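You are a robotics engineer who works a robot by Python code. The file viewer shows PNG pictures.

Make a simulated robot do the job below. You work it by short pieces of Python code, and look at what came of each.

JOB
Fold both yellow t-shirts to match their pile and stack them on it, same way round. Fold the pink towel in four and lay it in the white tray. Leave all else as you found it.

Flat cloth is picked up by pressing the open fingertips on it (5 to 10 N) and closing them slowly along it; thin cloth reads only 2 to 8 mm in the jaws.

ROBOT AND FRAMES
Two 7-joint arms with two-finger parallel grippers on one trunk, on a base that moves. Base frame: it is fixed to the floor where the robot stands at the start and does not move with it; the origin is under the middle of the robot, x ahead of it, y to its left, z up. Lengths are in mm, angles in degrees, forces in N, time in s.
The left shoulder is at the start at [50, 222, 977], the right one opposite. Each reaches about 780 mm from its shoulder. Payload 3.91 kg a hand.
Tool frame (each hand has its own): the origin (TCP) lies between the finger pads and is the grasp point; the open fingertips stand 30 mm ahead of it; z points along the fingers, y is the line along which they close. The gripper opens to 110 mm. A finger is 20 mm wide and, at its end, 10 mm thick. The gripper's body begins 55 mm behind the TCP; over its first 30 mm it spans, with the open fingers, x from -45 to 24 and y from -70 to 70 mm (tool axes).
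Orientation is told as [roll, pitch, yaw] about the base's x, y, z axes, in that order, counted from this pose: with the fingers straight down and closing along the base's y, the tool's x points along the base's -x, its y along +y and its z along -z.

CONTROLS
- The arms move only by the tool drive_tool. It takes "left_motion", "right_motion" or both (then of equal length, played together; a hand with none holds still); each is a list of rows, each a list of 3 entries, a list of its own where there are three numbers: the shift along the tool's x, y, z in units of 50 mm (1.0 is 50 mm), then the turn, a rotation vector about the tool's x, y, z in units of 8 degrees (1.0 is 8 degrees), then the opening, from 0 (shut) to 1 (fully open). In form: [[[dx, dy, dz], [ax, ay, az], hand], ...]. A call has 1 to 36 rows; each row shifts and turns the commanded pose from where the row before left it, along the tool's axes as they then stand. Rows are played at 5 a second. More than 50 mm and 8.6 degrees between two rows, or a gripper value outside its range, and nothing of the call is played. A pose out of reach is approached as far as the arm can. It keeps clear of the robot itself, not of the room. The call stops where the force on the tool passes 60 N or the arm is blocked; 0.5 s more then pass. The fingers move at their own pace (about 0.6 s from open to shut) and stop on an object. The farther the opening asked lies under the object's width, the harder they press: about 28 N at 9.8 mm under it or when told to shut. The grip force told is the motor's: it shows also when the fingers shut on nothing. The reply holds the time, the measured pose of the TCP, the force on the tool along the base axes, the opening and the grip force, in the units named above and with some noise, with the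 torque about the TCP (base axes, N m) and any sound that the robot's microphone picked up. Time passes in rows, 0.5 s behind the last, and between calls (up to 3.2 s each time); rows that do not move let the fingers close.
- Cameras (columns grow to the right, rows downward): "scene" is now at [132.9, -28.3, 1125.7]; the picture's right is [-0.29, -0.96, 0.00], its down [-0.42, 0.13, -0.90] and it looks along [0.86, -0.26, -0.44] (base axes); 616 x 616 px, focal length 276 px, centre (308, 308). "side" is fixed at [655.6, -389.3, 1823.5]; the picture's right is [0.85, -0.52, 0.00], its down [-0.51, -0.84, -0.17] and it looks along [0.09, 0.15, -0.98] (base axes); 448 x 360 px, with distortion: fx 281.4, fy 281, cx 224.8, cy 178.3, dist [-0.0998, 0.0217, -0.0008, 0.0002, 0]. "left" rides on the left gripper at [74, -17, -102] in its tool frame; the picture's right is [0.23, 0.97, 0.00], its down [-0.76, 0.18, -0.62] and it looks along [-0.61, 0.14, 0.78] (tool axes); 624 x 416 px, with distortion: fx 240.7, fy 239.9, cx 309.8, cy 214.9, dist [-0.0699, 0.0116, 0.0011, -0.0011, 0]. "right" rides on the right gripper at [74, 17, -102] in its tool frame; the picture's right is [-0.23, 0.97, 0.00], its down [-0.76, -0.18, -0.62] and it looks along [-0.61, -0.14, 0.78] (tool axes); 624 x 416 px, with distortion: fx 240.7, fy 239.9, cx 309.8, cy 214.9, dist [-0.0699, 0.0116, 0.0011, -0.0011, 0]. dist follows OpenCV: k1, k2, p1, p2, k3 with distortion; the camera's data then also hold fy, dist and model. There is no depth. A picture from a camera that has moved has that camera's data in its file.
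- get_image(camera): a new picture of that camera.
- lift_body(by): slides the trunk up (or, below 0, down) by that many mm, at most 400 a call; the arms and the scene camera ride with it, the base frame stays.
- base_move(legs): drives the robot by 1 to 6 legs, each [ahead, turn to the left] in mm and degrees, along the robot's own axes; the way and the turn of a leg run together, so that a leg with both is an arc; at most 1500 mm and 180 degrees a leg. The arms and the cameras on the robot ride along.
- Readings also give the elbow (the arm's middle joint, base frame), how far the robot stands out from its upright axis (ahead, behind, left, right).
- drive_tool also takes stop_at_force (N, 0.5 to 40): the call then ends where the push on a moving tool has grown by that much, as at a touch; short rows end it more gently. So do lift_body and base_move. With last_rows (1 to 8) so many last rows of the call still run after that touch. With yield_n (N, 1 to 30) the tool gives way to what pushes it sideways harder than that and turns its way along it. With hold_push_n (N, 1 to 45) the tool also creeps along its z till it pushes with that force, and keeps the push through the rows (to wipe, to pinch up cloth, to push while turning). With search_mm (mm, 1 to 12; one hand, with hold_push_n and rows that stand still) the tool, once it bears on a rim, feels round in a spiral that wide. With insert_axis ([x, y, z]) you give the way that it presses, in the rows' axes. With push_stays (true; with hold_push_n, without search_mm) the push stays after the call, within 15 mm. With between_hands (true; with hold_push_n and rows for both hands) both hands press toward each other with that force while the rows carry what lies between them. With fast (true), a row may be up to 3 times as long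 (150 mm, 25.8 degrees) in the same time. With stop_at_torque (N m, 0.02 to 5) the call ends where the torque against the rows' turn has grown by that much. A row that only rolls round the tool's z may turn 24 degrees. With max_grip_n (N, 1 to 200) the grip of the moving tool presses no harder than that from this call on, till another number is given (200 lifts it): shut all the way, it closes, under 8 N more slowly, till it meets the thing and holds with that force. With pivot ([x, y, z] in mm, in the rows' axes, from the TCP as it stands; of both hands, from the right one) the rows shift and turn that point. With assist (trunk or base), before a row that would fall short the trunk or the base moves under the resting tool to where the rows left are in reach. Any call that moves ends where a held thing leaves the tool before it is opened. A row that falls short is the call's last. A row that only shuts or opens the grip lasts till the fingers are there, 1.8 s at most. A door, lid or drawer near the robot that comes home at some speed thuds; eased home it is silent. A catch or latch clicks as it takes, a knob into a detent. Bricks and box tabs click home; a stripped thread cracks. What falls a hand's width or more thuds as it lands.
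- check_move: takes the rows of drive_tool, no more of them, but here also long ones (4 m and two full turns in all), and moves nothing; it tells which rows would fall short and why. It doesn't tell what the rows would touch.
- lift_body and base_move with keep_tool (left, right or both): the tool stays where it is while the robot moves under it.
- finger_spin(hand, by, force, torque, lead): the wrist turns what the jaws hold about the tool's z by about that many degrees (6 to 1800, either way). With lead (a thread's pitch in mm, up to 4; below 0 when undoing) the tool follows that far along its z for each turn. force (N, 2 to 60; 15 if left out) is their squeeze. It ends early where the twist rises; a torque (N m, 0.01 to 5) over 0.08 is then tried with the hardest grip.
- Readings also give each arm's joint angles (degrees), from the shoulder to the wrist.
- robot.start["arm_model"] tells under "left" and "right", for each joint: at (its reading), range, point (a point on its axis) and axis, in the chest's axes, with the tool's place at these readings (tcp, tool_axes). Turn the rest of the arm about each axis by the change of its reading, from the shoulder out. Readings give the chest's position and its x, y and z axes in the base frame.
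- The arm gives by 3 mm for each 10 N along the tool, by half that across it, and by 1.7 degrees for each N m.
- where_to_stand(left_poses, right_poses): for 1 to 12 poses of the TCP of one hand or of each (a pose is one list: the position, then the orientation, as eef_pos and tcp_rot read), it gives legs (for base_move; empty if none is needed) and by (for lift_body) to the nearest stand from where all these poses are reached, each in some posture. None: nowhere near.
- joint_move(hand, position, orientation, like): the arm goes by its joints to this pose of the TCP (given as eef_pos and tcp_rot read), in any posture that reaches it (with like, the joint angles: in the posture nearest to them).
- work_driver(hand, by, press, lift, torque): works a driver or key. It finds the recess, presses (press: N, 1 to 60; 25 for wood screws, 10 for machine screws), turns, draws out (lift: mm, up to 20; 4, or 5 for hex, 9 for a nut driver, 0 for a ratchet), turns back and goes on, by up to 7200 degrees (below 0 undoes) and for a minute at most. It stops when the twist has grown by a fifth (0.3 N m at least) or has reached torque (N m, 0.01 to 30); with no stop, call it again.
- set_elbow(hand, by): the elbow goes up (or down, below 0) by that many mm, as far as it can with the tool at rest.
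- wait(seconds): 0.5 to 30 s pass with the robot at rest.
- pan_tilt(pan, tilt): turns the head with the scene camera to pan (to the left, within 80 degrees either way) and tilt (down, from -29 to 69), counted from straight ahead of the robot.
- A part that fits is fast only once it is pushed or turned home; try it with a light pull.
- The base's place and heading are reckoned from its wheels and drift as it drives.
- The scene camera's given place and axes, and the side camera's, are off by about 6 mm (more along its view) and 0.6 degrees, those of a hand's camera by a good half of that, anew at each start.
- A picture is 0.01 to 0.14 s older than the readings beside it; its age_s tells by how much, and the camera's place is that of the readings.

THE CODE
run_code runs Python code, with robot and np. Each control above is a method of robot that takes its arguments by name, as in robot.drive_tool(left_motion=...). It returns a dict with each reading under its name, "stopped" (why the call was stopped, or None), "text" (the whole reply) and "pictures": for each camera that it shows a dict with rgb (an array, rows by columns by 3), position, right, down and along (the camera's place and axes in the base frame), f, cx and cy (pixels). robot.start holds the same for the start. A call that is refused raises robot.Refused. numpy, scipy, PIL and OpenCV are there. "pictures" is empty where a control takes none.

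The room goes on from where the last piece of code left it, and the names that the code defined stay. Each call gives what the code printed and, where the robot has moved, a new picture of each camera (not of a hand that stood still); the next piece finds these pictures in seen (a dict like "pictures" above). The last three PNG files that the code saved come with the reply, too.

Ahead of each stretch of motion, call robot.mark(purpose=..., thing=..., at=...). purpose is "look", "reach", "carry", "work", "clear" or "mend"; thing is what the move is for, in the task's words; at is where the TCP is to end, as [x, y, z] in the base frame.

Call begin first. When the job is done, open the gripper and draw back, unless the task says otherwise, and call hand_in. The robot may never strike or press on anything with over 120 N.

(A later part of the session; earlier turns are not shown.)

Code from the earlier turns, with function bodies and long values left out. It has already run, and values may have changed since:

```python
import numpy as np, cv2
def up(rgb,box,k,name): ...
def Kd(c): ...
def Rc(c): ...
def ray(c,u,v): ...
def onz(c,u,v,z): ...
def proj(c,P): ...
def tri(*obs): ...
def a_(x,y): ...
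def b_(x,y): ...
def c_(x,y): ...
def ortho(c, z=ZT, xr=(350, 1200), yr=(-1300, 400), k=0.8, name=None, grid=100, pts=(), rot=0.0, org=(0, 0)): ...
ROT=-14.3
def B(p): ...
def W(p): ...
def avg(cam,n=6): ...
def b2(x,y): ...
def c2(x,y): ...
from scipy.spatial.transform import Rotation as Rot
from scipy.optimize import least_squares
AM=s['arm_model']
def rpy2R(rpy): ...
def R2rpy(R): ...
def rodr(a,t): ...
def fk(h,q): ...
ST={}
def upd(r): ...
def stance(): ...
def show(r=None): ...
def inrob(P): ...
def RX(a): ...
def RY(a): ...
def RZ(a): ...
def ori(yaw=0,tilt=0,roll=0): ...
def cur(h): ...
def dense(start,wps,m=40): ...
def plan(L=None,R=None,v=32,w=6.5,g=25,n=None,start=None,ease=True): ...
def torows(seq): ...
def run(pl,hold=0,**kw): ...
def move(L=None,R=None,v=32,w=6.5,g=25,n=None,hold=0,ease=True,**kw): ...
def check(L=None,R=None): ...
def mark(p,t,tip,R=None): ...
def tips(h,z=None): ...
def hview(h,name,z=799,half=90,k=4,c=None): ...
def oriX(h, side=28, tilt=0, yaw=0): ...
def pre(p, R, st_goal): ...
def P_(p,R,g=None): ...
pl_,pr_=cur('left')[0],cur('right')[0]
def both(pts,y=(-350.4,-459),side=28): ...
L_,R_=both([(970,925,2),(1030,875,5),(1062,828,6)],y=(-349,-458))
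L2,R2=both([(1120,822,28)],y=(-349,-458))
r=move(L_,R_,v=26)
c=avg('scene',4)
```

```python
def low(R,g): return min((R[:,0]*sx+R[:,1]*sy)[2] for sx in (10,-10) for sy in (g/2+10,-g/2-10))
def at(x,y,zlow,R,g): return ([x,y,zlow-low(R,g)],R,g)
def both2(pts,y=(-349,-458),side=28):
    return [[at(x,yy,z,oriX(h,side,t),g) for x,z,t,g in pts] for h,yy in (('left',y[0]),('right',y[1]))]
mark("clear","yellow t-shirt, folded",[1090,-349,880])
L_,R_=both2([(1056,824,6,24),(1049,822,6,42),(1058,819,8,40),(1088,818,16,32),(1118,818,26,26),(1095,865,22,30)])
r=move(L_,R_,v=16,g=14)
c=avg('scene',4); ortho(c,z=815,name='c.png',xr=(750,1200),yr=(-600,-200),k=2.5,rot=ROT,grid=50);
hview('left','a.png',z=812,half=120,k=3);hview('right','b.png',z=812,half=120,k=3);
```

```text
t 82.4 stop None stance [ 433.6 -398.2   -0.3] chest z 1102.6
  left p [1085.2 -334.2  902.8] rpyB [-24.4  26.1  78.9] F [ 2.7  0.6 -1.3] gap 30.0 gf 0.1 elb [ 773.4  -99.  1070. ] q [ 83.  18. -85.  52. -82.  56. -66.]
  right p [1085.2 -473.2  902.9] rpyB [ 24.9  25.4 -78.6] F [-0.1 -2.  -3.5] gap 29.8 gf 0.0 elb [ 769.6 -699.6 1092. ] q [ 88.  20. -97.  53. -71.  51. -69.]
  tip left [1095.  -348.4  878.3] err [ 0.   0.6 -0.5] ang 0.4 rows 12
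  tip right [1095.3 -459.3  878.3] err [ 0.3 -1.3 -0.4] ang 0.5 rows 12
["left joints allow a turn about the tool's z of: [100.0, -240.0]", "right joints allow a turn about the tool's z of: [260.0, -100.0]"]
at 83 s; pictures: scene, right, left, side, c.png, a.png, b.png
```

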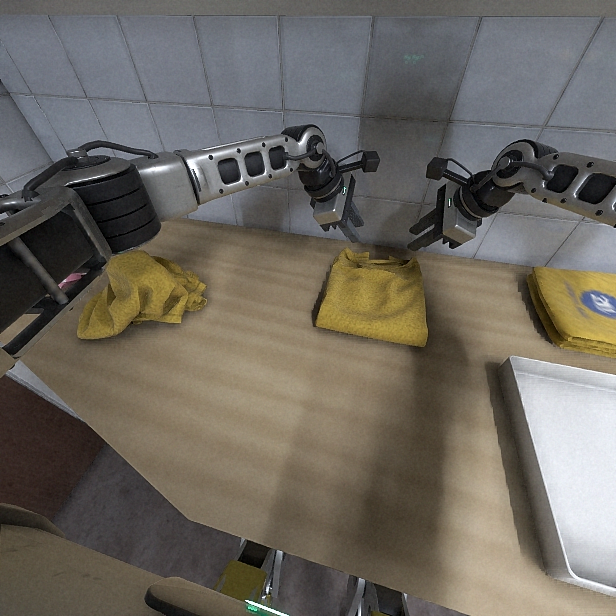

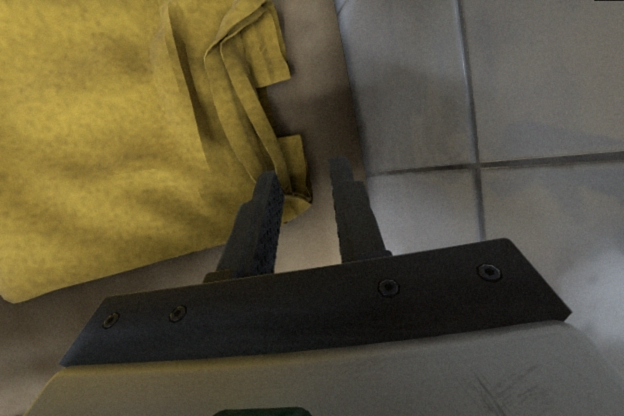

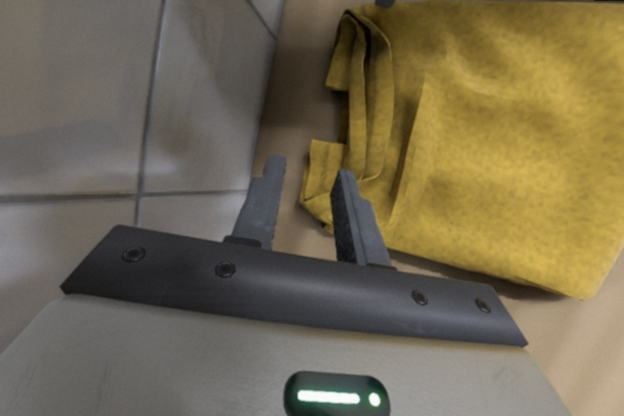

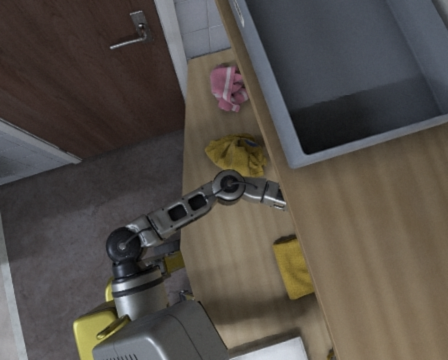

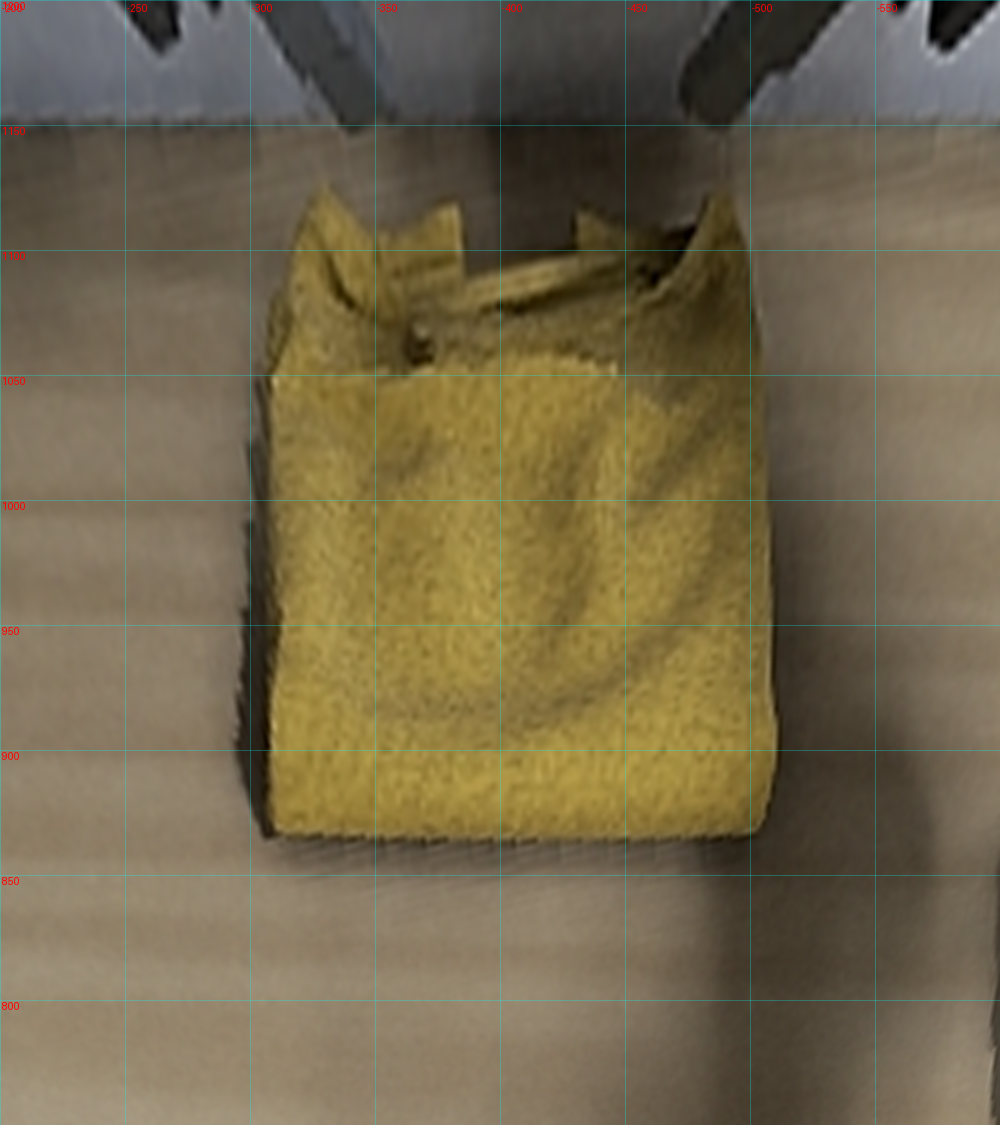

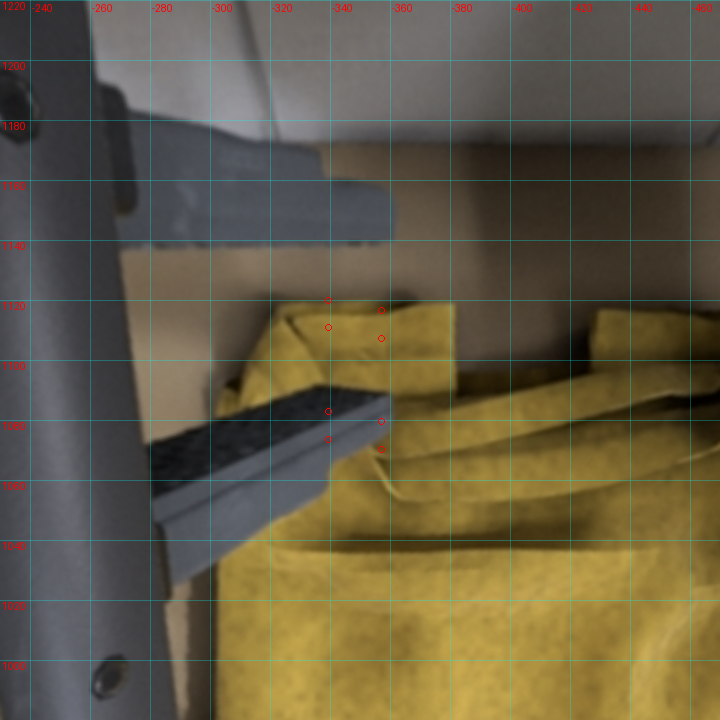

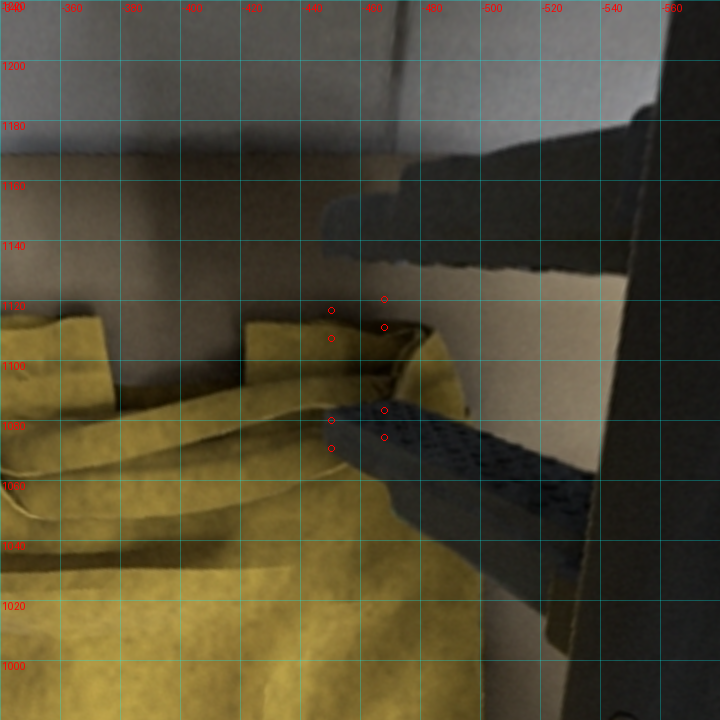

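```python
mark("clear","yellow t-shirt, folded",[770,-190,960])
r=move(L=[([1020,-320,915],oriX('left',22,18,-15),36),([880,-250,950],ori(35,10)),([770,-195,960],ori(10,0),40)],w=8)
mark("reach","folded yellow t-shirt, collar end",[1068,-403,850])
r=robot.base_move(legs=[[0,33]],keep_tool='right'); show(r)
Rp=oriX('right',-14,-4)
check(R=[([1068,-403,860],oriX('right',-10,0),46),([1068,-403,803],Rp),([1040,-403,830],Rp),([960,-403,950],oriX('right',-14,0)),([880,-420,1080],oriX('right',-14,-30))])
c=avg('scene',4); ortho(c,z=812,name='c.png',xr=(750,1200),yr=(-600,-200),k=2.5,rot=ROT,grid=50);
hview('right','b.png',z=805,half=120,k=3);
```

```text
t 85.8 stop None stance [ 433.6 -398.2   -0.3] chest z 1103.9
  left p [ 769.6 -195.5  989.5] rpyB [ 0.1 -0.2 10. ] F [ 0.5 -0.9 -0.4] gap 40.1 gf 0.0 elb [ 656.5   68.3 1152. ] q [106.  57. -91. 128. -76.  95. -99.]
  right p [1085.3 -473.2  902.6] rpyB [ 24.9  25.5 -78.6] F [-0.5 -2.5 -3.4] gap 29.8 gf 0.2 elb [ 770.6 -699.3 1092. ] q [ 88.  20. -97.  53. -71.  51. -69.]
  tip left [ 769.7 -195.4  959.5] err [-0.3 -0.4 -0.5] ang 0.2 rows 14
["left joints allow a turn about the tool's z of: [70.0, -270.0]"]
t 90.2 stop stopped in leg 1: the robot was blocked (the scanner: something stands in the base's way); the commanded pose is now the measured one stance [ 437.4 -391.2    9.8] chest z 1103.9
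  left p [ 729.6 -139.5  989.4] rpyB [ 0.1 -0.1 20.4] F [0.4 2.8 0.3] gap 40.1 gf 0.1 elb [ 572.9  100.6 1151. ] q [105.  58. -91. 128. -76.  95. -99.]
  right p [1084.7 -476.4  903. ] rpyB [ 24.7  25.7 -78.9] F [-1.5 -1.4  1.5] gap 29.8 gf 0.1 elb [ 790.7 -733.4 1101. ] q [ 90.  40. -99.  70. -76.  48. -60.]
right hand would fall short: row 1, 2, 3 (row 1: the arm is stretched; short by 5.0 mm and 3.0 degrees; another posture of the arm reaches the last pose; with assist the robot looks for a place from which the rows are in reach)
at 90 s; pictures: scene, right, left, side, c.png, b.png
```

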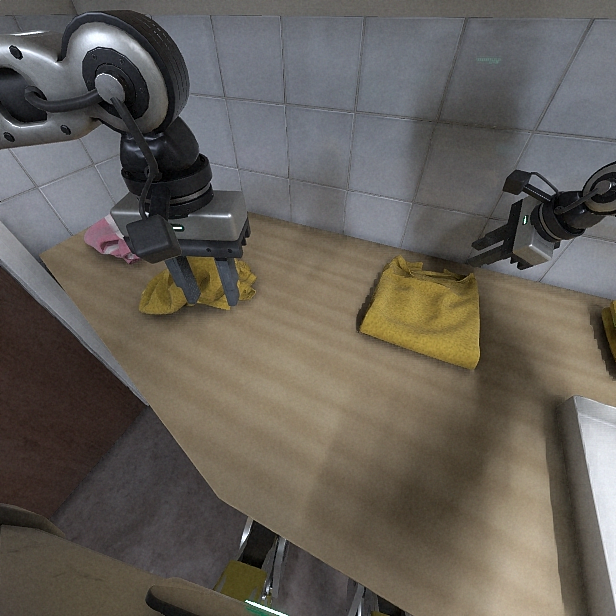

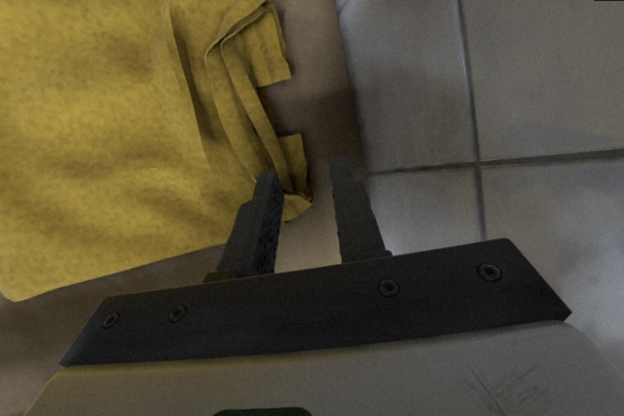

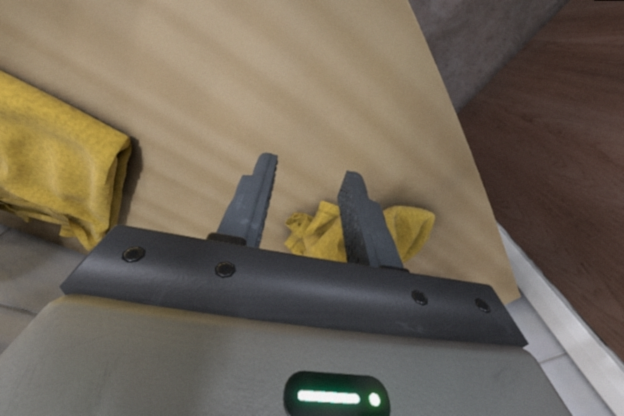

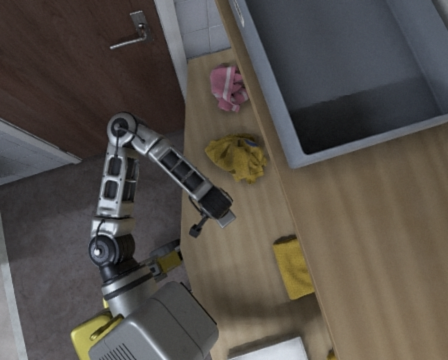

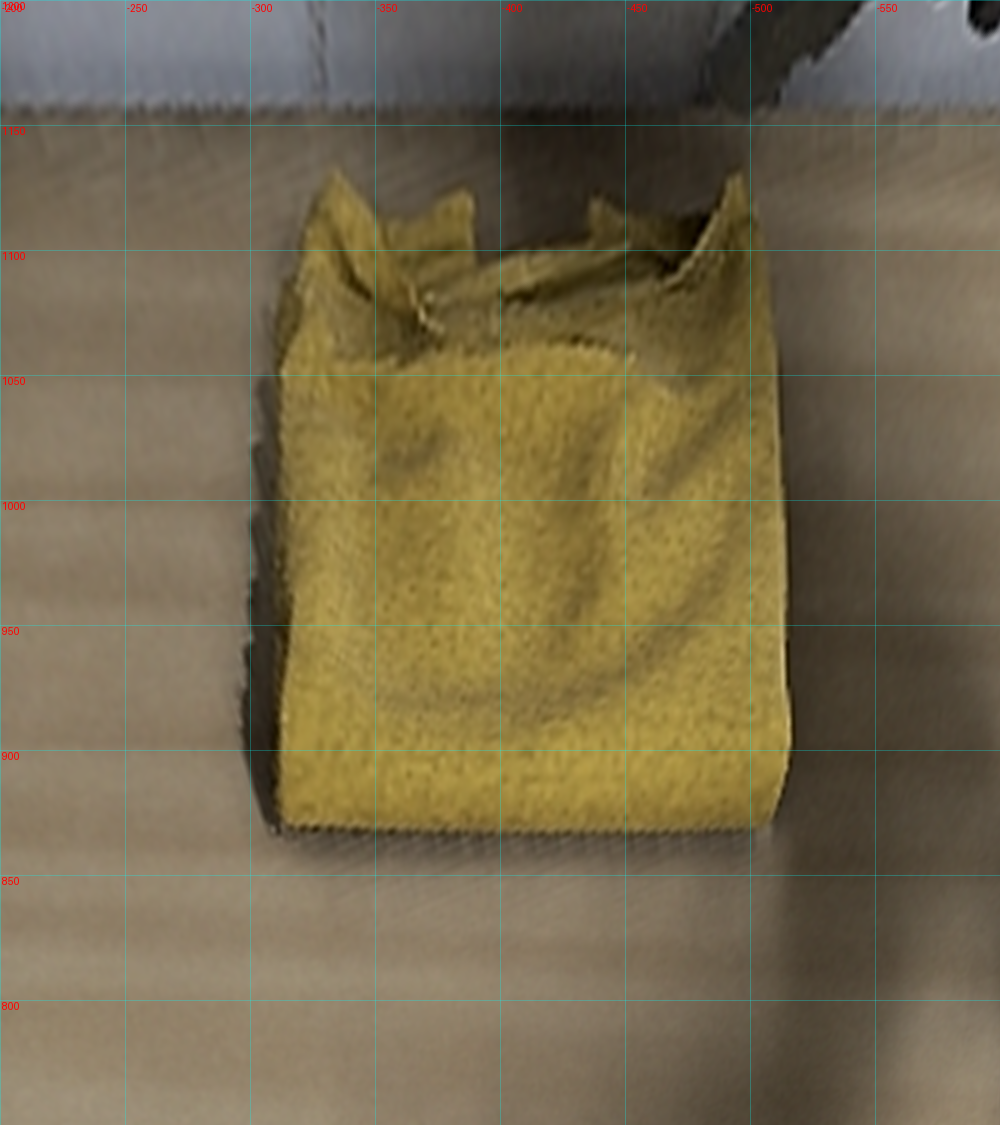

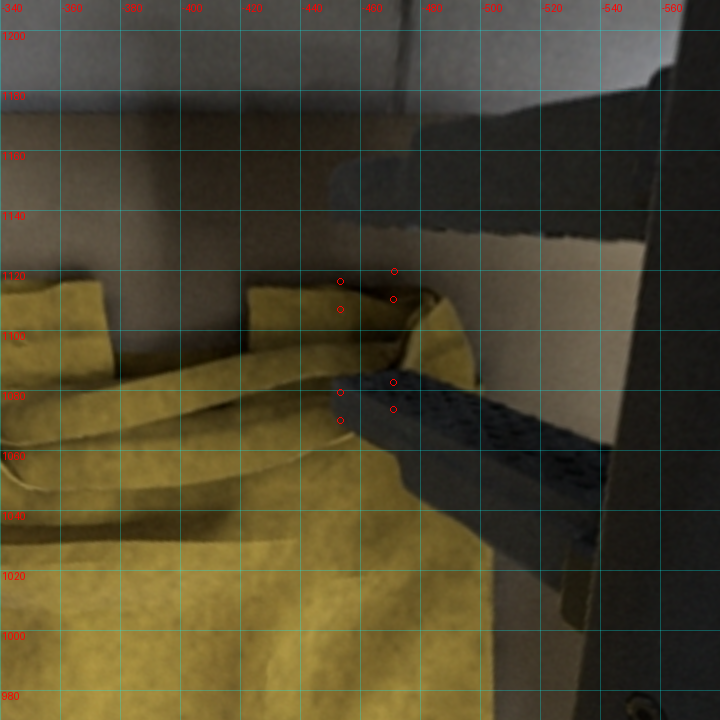

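```python
Rp=oriX('right',10,-3)
PL=[([1055,-409,845],Rp,50),([1055,-409,808],Rp),([1032,-409,808],Rp),([960,-409,900],oriX('right',10,0)),([900,-430,1010],ori(-70,0)),([950,-600,1050],ori(-20,8)),([1035,-720,1030],ori(0,10)),([1040,-800,940],ori(0,10,8)),([1040,-872,868],ori(0,12,10)),([1040,-950,862],ori(0,25,0))]
check(R=PL)
mark("reach","folded yellow t-shirt, collar end",[1055,-409,838],Rp)
r=move(R=[([1070,-425,865],oriX('right',16,6),50),([1055,-409,840],Rp,50)],v=20)
hview('right','b.png',z=808,half=80,k=5);
up(avg('right',4)['rgb'],(160,20,440,260),4,'a.png')
```

```text
right hand would fall short: row 8, 9, 10 (row 8: joint 7 at its end (1 is at the shoulder); short by 15.0 mm and 1.0 degrees; another posture of the arm reaches the last pose; with assist the robot looks for a place from which the rows are in reach)
t 91.9 stop None stance [ 437.3 -391.2    9.8] chest z 1103.9
  left p [ 729.5 -139.7  989.5] rpyB [ 0.1 -0.1 20.4] F [0.2 2.6 0.1] gap 40.1 gf 0.0 elb [ 572.9  100.6 1151. ] q [105.  58. -91. 128. -76.  95. -99.]
  right p [1055.7 -413.7  868.9] rpyB [ -3.1   9.8 -90.4] F [ 3.2 -1.6  0.4] gap 49.8 gf 0.2 elb [ 819.8 -592.9 1095. ] q [  89.   12. -103.   37.  -70.   78.  -57.]
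  tip right [1054.1 -408.6  839.4] err [-0.9  0.4 -0.6] ang 0.2 rows 6
["right joints allow a turn about the tool's z of: [230.0, -110.0]", 'stops so far: 1']
at 92 s; pictures: scene, right, side, b.png, a.png
```

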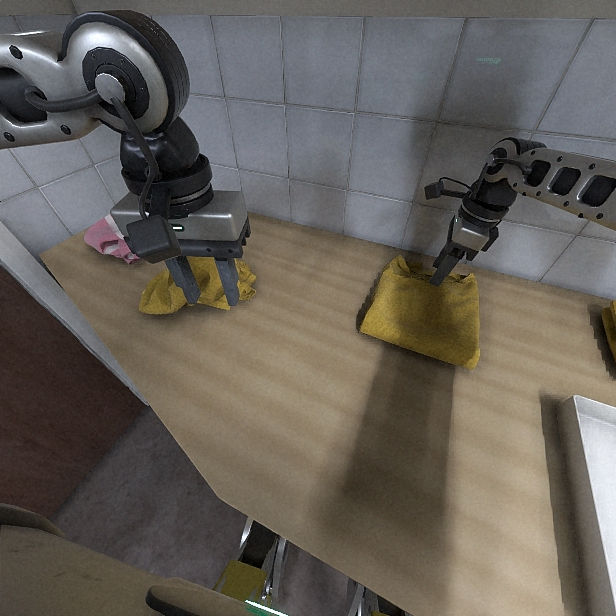

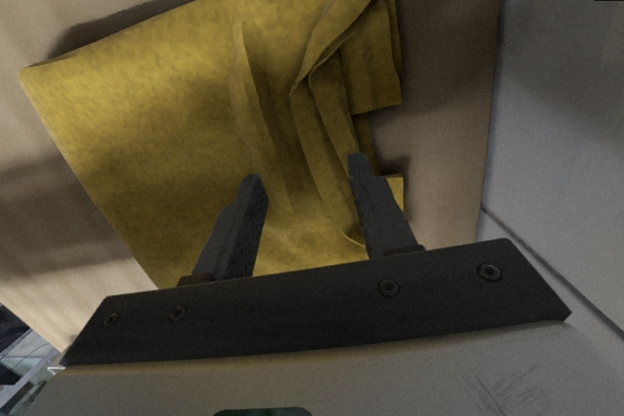

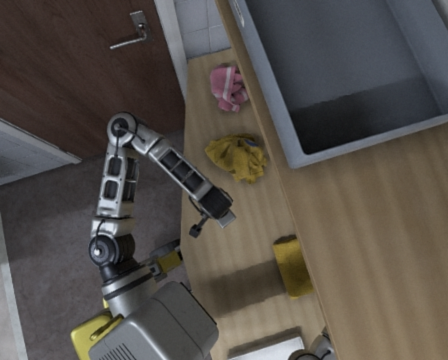

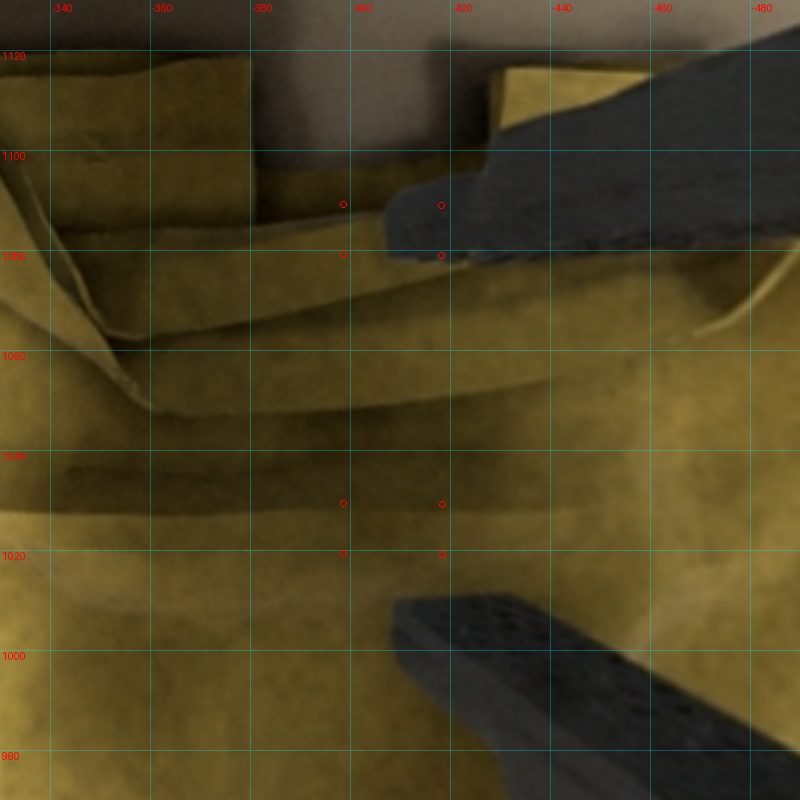

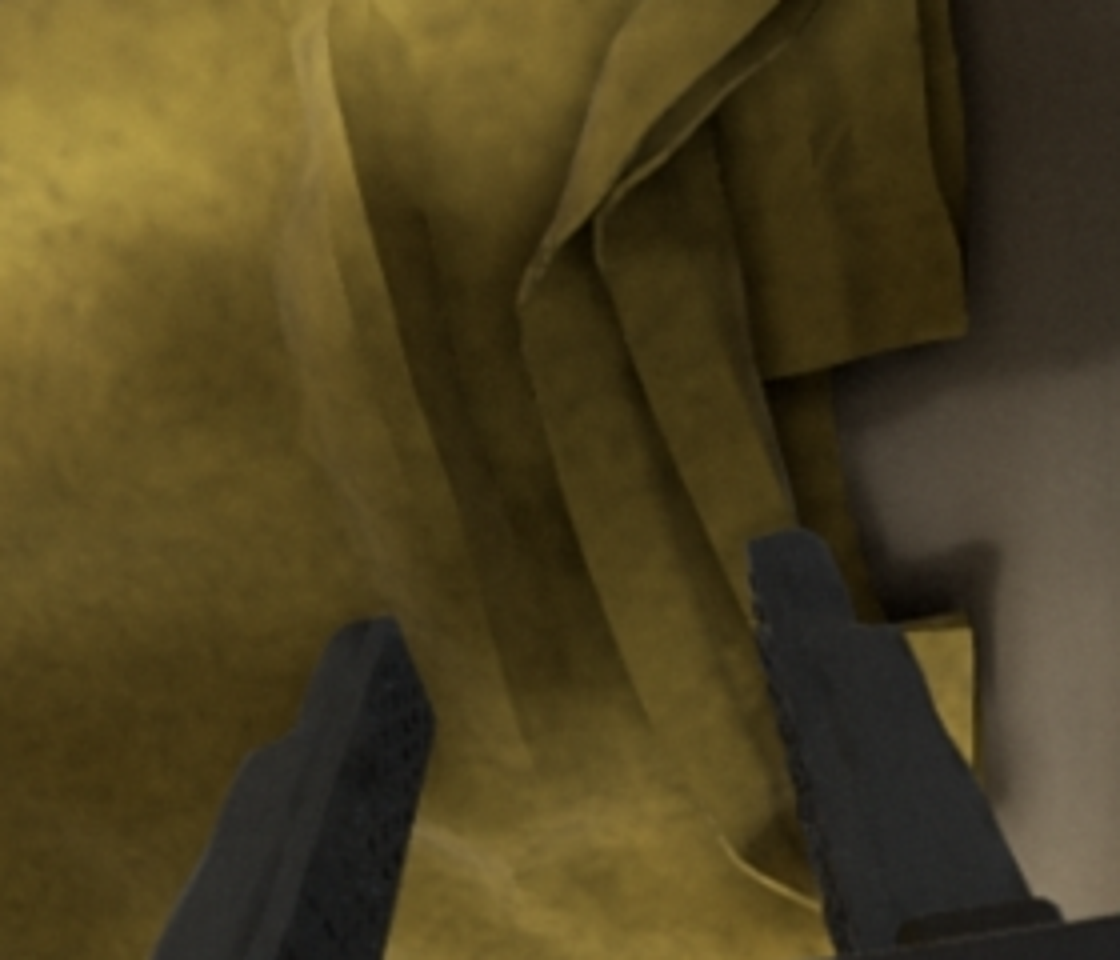

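```python
def chest(st=None,z=None):
    st=stance() if st is None else st
    return np.array([st[0],st[1],z or ST['chest position'][2]]),RZ(st[2])
def ik(h,tip,R,q0=None,st=None,z=None,wq=0.02):
    o,Rc_=chest(st,z); pt=Rc_.T@(np.array(tip,float)-30*R[:,2]-o); Rt=Rc_.T@R
    q0=np.array(ST[h+'_joint angles'] if q0 is None else q0,float); rg=np.array(AM[h]['range'])
    def f(q):
        p,Rr,_=fk(h,q); return np.r_[p-pt,3*Rot.from_matrix(Rt.T@Rr).as_rotvec(degrees=True),wq*(q-q0)]
    r=least_squares(f,np.clip(q0,rg[:,0]+2,rg[:,1]-2),bounds=(rg[:,0]+1,rg[:,1]-1))
    e=f(r.x); pts=fk(h,r.x)[2]@Rc_.T+o
    return r.x,np.linalg.norm(e[:3]),np.linalg.norm(e[3:6])/3,pts
def ikpath(h,wps,st=None,z=None,q0=None):
    q=q0;R=None
    for w_ in wps:
        R=w_[1] if len(w_)>1 and w_[1] is not None else R
        q,e,a,pts=ik(h,w_[0],R,q,st,z); print(np.round(w_[0]),'q',q.round(),'err',round(e,1),round(a,1),'elb',pts[3].round(),'wr',pts[5].round())
    return q
ikpath('right',PL)
F=RZ(180)
PL2=[(p[0],p[1]@F) for p in PL]
print(); ikpath('right',PL2,q0=np.array(ST['right_joint angles'])+[0,0,0,0,0,0,180])
for yw in (-6,-12):
    check(R=PL[:6]+[(p[0],RZ(yw)@p[1]) for p in PL[6:]])
```

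```text
[1055 -409  845] q [  90.   13. -103.   39.  -70.   78.  -56.] err 0.0 0.0 elb [ 823. -597. 1099.] wr [1066. -447. 1061.]
[1055 -409  808] q [  86.   11. -104.   36.  -70.   75.  -58.] err 0.0 0.0 elb [ 821. -590. 1079.] wr [1066. -447. 1024.]
[1032 -409  808] q [  88.   17. -105.   50.  -72.   72.  -50.] err 0.0 0.0 elb [ 822. -621. 1088.] wr [1043. -447. 1024.]
[ 960 -409  900] q [ 101.   30. -104.   84.  -74.   74.  -30.] err 0.0 0.0 elb [ 806. -689. 1151.] wr [ 960. -447. 1117.]
[ 900 -430 1010] q [ 115.   31. -100.   93.  -69.   92.  -40.] err 0.0 0.0 elb [ 786. -695. 1212.] wr [ 900. -430. 1230.]
[ 950 -600 1050] q [ 120.   53. -100.   94.  -79.  100. -110.] err 0.0 0.0 elb [ 731. -795. 1197.] wr [ 921. -590. 1268.]
[1035 -720 1030] q [ 115.   56. -102.   68.  -84.   94. -159.] err 0.0 0.0 elb [ 730. -805. 1177.] wr [ 997. -720. 1247.]
[1040 -800  940] q [  90.   65.  -79.   61.  -90.   88. -171.] err 3.8 2.2 elb [ 712. -834. 1108.] wr [ 997. -823. 1154.]
[1040 -872  868] q [  81.   71.  -81.   61.  -90.   73. -171.] err 16.7 10.8 elb [ 685. -852. 1088.] wr [ 973. -872. 1080.]
[1040 -950  862] q [ 107.   77. -123.   66.  -90.   49. -171.] err 14.9 11.1 elb [ 654. -870. 1118.] wr [ 933. -906. 1054.]

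[1055 -409  845] q [  90.   13. -103.   39.  -70.   78.  124.] err 0.0 0.0 elb [ 823. -597. 1099.] wr [1066. -447. 1061.]
[1055 -409  808] q [  86.   11. -104.   36.  -70.   75.  122.] err 0.0 0.0 elb [ 821. -590. 1079.] wr [1066. -447. 1024.]
[1032 -409  808] q [  88.   17. -105.   50.  -72.   72.  130.] err 0.0 0.0 elb [ 822. -621. 1088.] wr [1043. -447. 1024.]
[ 960 -409  900] q [ 101.   30. -104.   84.  -74.   74.  150.] err 0.0 0.0 elb [ 806. -689. 1151.] wr [ 960. -447. 1117.]
[ 900 -430 1010] q [ 115.   31. -100.   93.  -69.   92.  140.] err 0.0 0.0 elb [ 786. -695. 1212.] wr [ 900. -430. 1230.]
[ 950 -600 1050] q [ 120.   53. -100.   94.  -79.  100.   70.] err 0.0 0.0 elb [ 731. -795. 1197.] wr [ 921. -589. 1268.]
[1035 -720 1030] q [ 115.   56. -102.   68.  -84.   94.   21.] err 0.0 0.0 elb [ 730. -805. 1177.] wr [ 997. -720. 1247.]
[1040 -800  940] q [ 103.   63. -101.   58.  -78.   83.    4.] err 0.0 0.0 elb [ 714. -830. 1135.] wr [1002. -830. 1155.]
[1040 -872  868] q [  91.   63. -100.   41.  -71.   75.  -13.] err 0.0 0.0 elb [ 718. -829. 1104.] wr [ 994. -909. 1080.]
[1040 -950  862] q [  89.   73. -100.   49.  -76.   58.  -17.] err 0.0 0.0 elb [ 676. -859. 1099.] wr [ 947. -950. 1061.]
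right hand would fall short: row 9, 10 (row 9: joint 7 at its end (1 is at the shoulder); short by 64.0 mm and 2.0 degrees; another posture of the arm reaches the last pose; with assist the robot looks for a place from which the rows are in reach)
right hand would fall short: row 9, 10 (row 9: joint 7 at its end (1 is at the shoulder); short by 20.0 mm and 1.0 degrees; another posture of the arm reaches the last pose; with assist the robot looks for a place from which the rows are in reach)
at 92 s; pictures: scene, side
```

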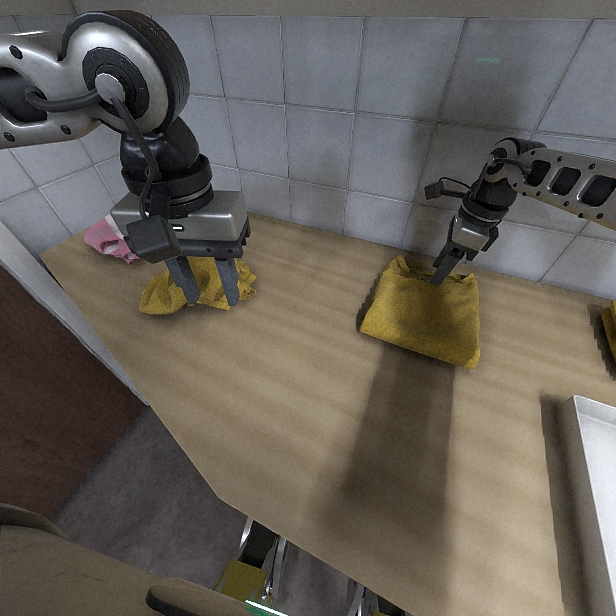

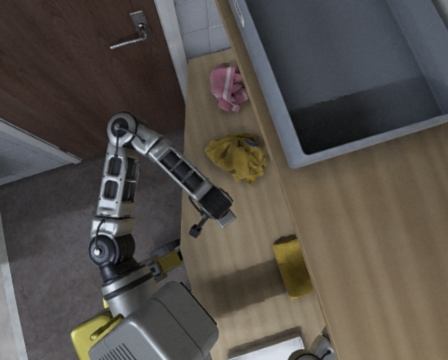

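```python
Rp2=Rp@RZ(180)
mark("reach","folded yellow t-shirt, collar end",[1054,-407,830],Rp2)
r=move(R=[([1015,-409,858],Rp@RZ(50)),([1005,-409,860],Rp@RZ(100)),([1022,-408,854],Rp@RZ(148)),([1054,-407,834],Rp2)],w=8)
check(R=[(p[0],p[1]) for p in PL2[1:]])
hview('right','b.png',z=808,half=80,k=5);
```

```text
t 97.1 stop None stance [ 437.4 -391.2    9.8] chest z 1103.7
  left p [ 729.5 -139.5  989.4] rpyB [ 0.1 -0.1 20.4] F [-0.3  2.4  0. ] gap 40.1 gf 0.0 elb [ 572.9  100.6 1151. ] q [105.  58. -91. 128. -76.  95. -99.]
  right p [1056.2 -412.4  864.1] rpyB [  3.  -10.   89.5] F [ 2.1 -1.6 -0.8] gap 49.8 gf 0.1 elb [ 819.6 -583.7 1111. ] q [  93.   10. -119.   36.  -54.   73.  120.]
  tip right [1054.7 -407.2  834.6] err [ 0.7 -0.2  0.6] ang 0.1 rows 24
["right joints allow a turn about the tool's z of: [50.0, -290.0]", 'stops so far: 1']
every row is in reach
at 97 s; pictures: scene, right, side, b.png
```

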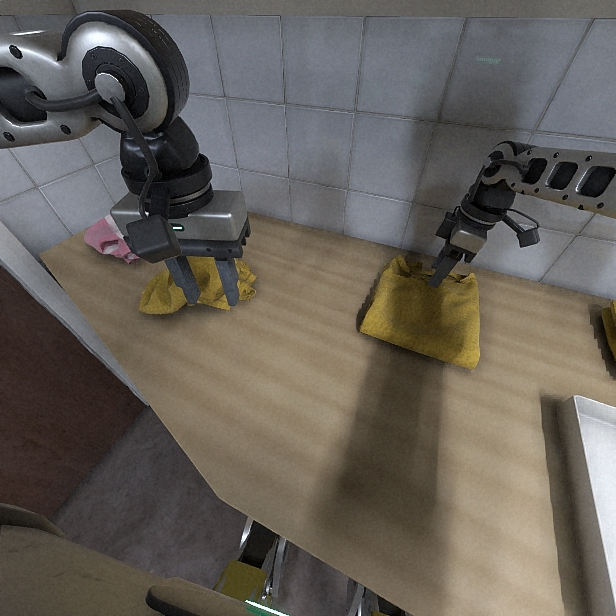

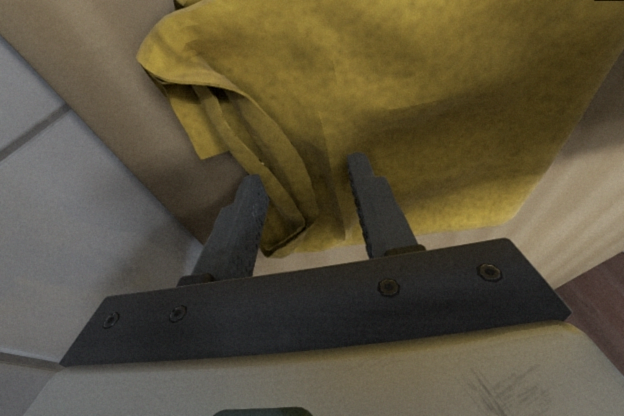

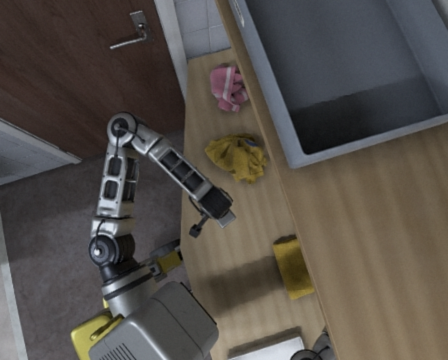

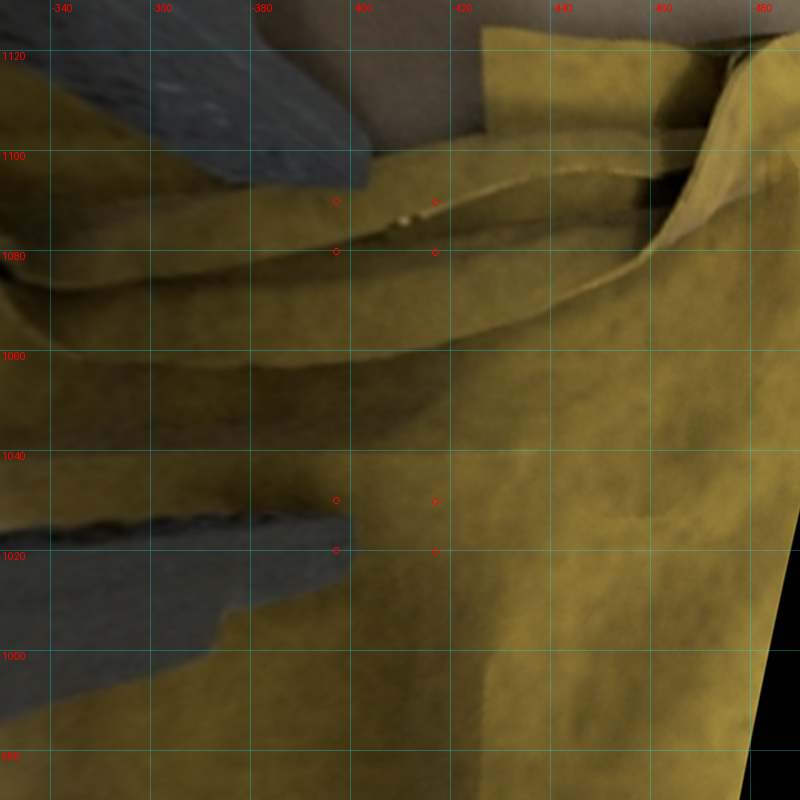

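```python
mark("work","folded yellow t-shirt, pinch collar end",[1033,-406,810],Rp2)
r=move(R=[([1055,-406,814],Rp2)],n=3,hold=5,hold_push_n=9)
pr_=cur('right')[0]
r=move(R=[(pr_+[-21,0,0],None,0)],n=9,ease=False,hold=4,hold_push_n=9)
up(avg('right',4)['rgb'],(120,20,440,260),4,'a.png')
```

```text
t 98.9 stop None stance [ 437.4 -391.2    9.8] chest z 1103.7
  left p [ 729.1 -139.5  989.5] rpyB [ 0.1 -0.1 20.4] F [-0.2  2.5 -0.1] gap 40.1 gf 0.1 elb [ 572.9  100.6 1151. ] q [105.  58. -91. 128. -76.  95. -99.]
  right p [1056.3 -410.   836.4] rpyB [  3.  -10.   89.6] F [ 2.5 -2.5  7.9] gap 49.8 gf 0.5 elb [ 819.  -573.5 1092. ] q [  90.    8. -119.   33.  -54.   72.  119.]
  tip right [1054.8 -404.8  806.9] err [-0.2  1.2 -7.1] ang 0.1 rows 8
['left_mean force: [0.44, 2.48, -0.04]', 'right_mean force: [2.02, -2.45, 4.75]', "right joints allow a turn about the tool's z of: [50.0, -290.0]", 'stops so far: 1']
t 101.8 stop None stance [ 437.4 -391.2    9.8] chest z 1103.7
  left p [ 729.  -139.5  989.6] rpyB [ 0.1 -0.1 20.4] F [-0.1  2.4 -0.1] gap 40.1 gf 0.0 elb [ 572.9  100.6 1151. ] q [105.  58. -91. 128. -76.  95. -99.]
  right p [1036.8 -408.6  837. ] rpyB [  2.8 -10.2  89.1] F [ 5.8 -0.7  8.9] gap 5.5 gf 20.4 elb [ 820.6 -599.9 1109. ] q [  93.   13. -120.   46.  -56.   67.  126.]
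  tip right [1035.5 -403.2  807.5] err [1.7 1.6 0.6] ang 0.6 rows 13
['left_mean force: [0.43, 2.32, -0.16]', 'right_mean force: [5.39, -2.03, 8.42]', "right joints allow a turn about the tool's z of: [50.0, -300.0]", 'stops so far: 1']
at 102 s; pictures: scene, right, side, a.png
```

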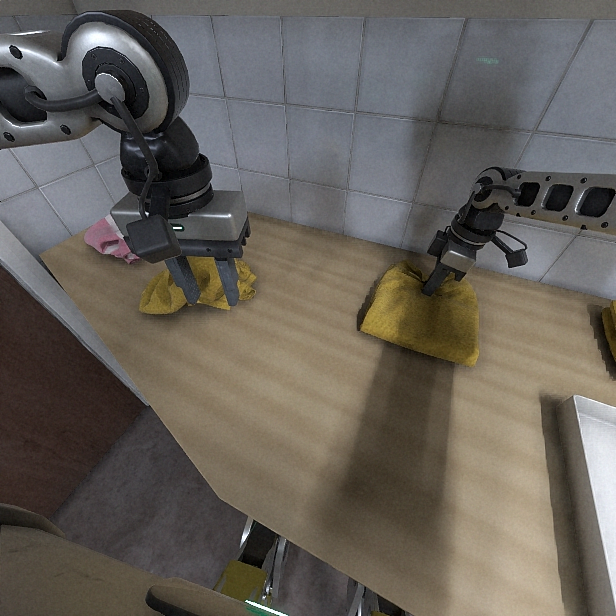

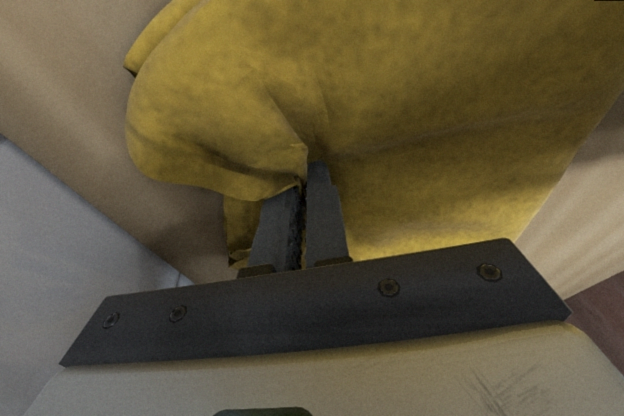

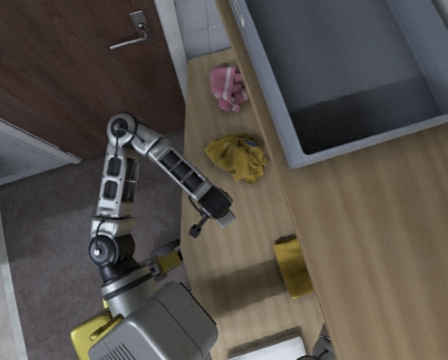

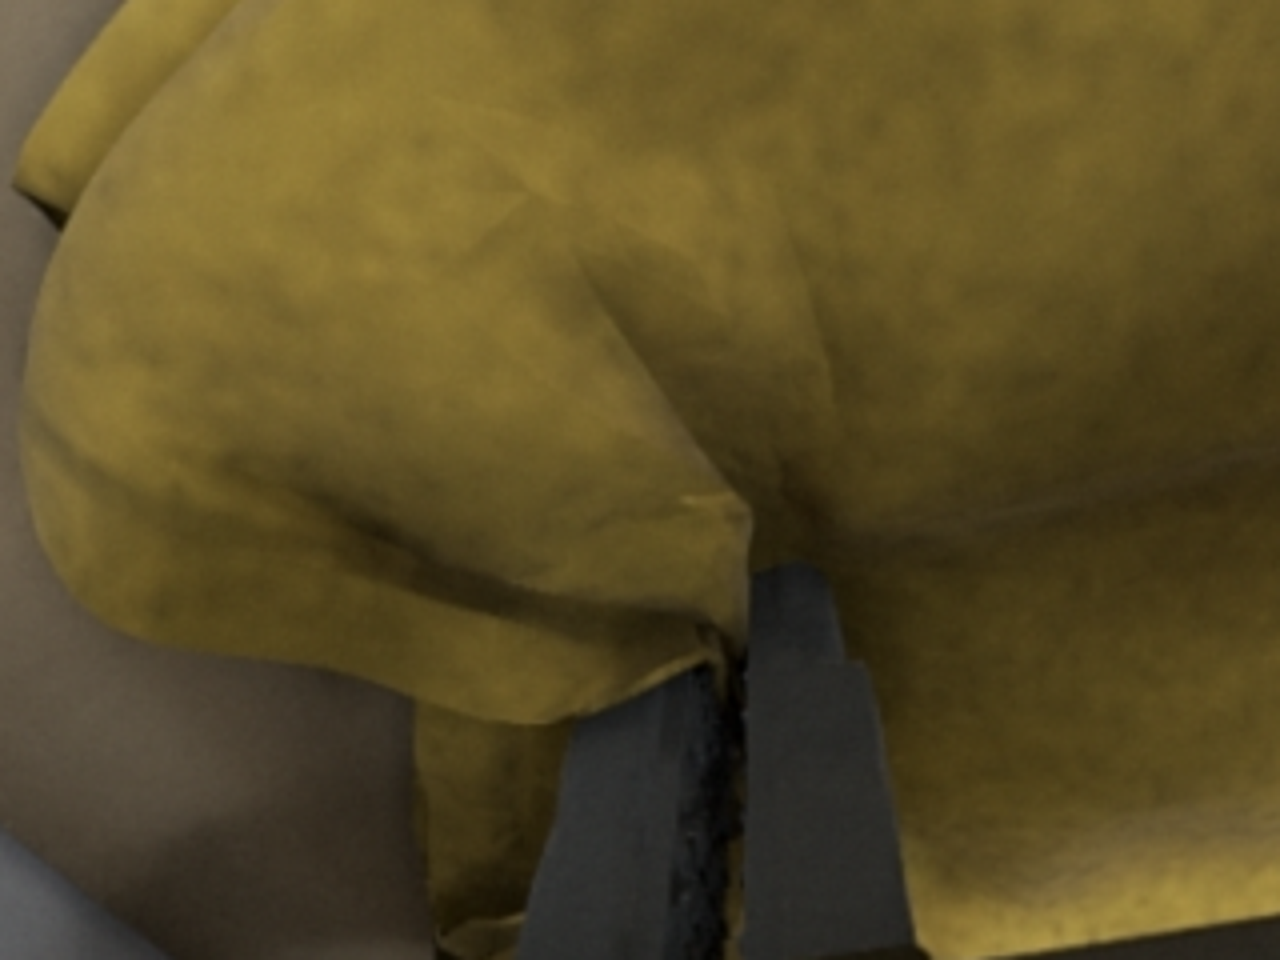

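```python
print(B(onz(seen['right'],224,215,802)))
mark("carry","folded yellow t-shirt",[1040,-872,868])
r=move(R=[([1032,-404,835],Rp2),([1015,-405,868],oriX('right',10,0)@RZ(180))],v=18)
up(avg('right',4)['rgb'],(60,0,460,300),3,'a.png')
up(avg('scene',4)['rgb'],(340,220,520,380),6,'b.png')
```

```text
[1103.4 -386.4  802. ]
t 103.2 stop None stance [ 437.4 -391.2    9.8] chest z 1103.6
  left p [ 729.7 -139.5  989.5] rpyB [ 0.1 -0.1 20.4] F [ 0.5  2.3 -0.7] gap 40.1 gf 0.2 elb [ 572.9  100.6 1151. ] q [105.  58. -90. 128. -76.  95. -99.]
  right p [1013.7 -410.2  892.1] rpyB [ 0.2 -9.8 90.2] F [ 1.7 -1.5 -0.2] gap 5.1 gf 19.8 elb [ 814.  -634.6 1159. ] q [ 103.   19. -121.   64.  -58.   66.  134.]
  tip right [1013.6 -405.1  862.5] err [-1.4 -0.1 -5.5] ang 0.4 rows 5
["right joints allow a turn about the tool's z of: [50.0, -310.0]", 'stops so far: 1']
at 103 s; pictures: scene, right, side, a.png, b.png
```

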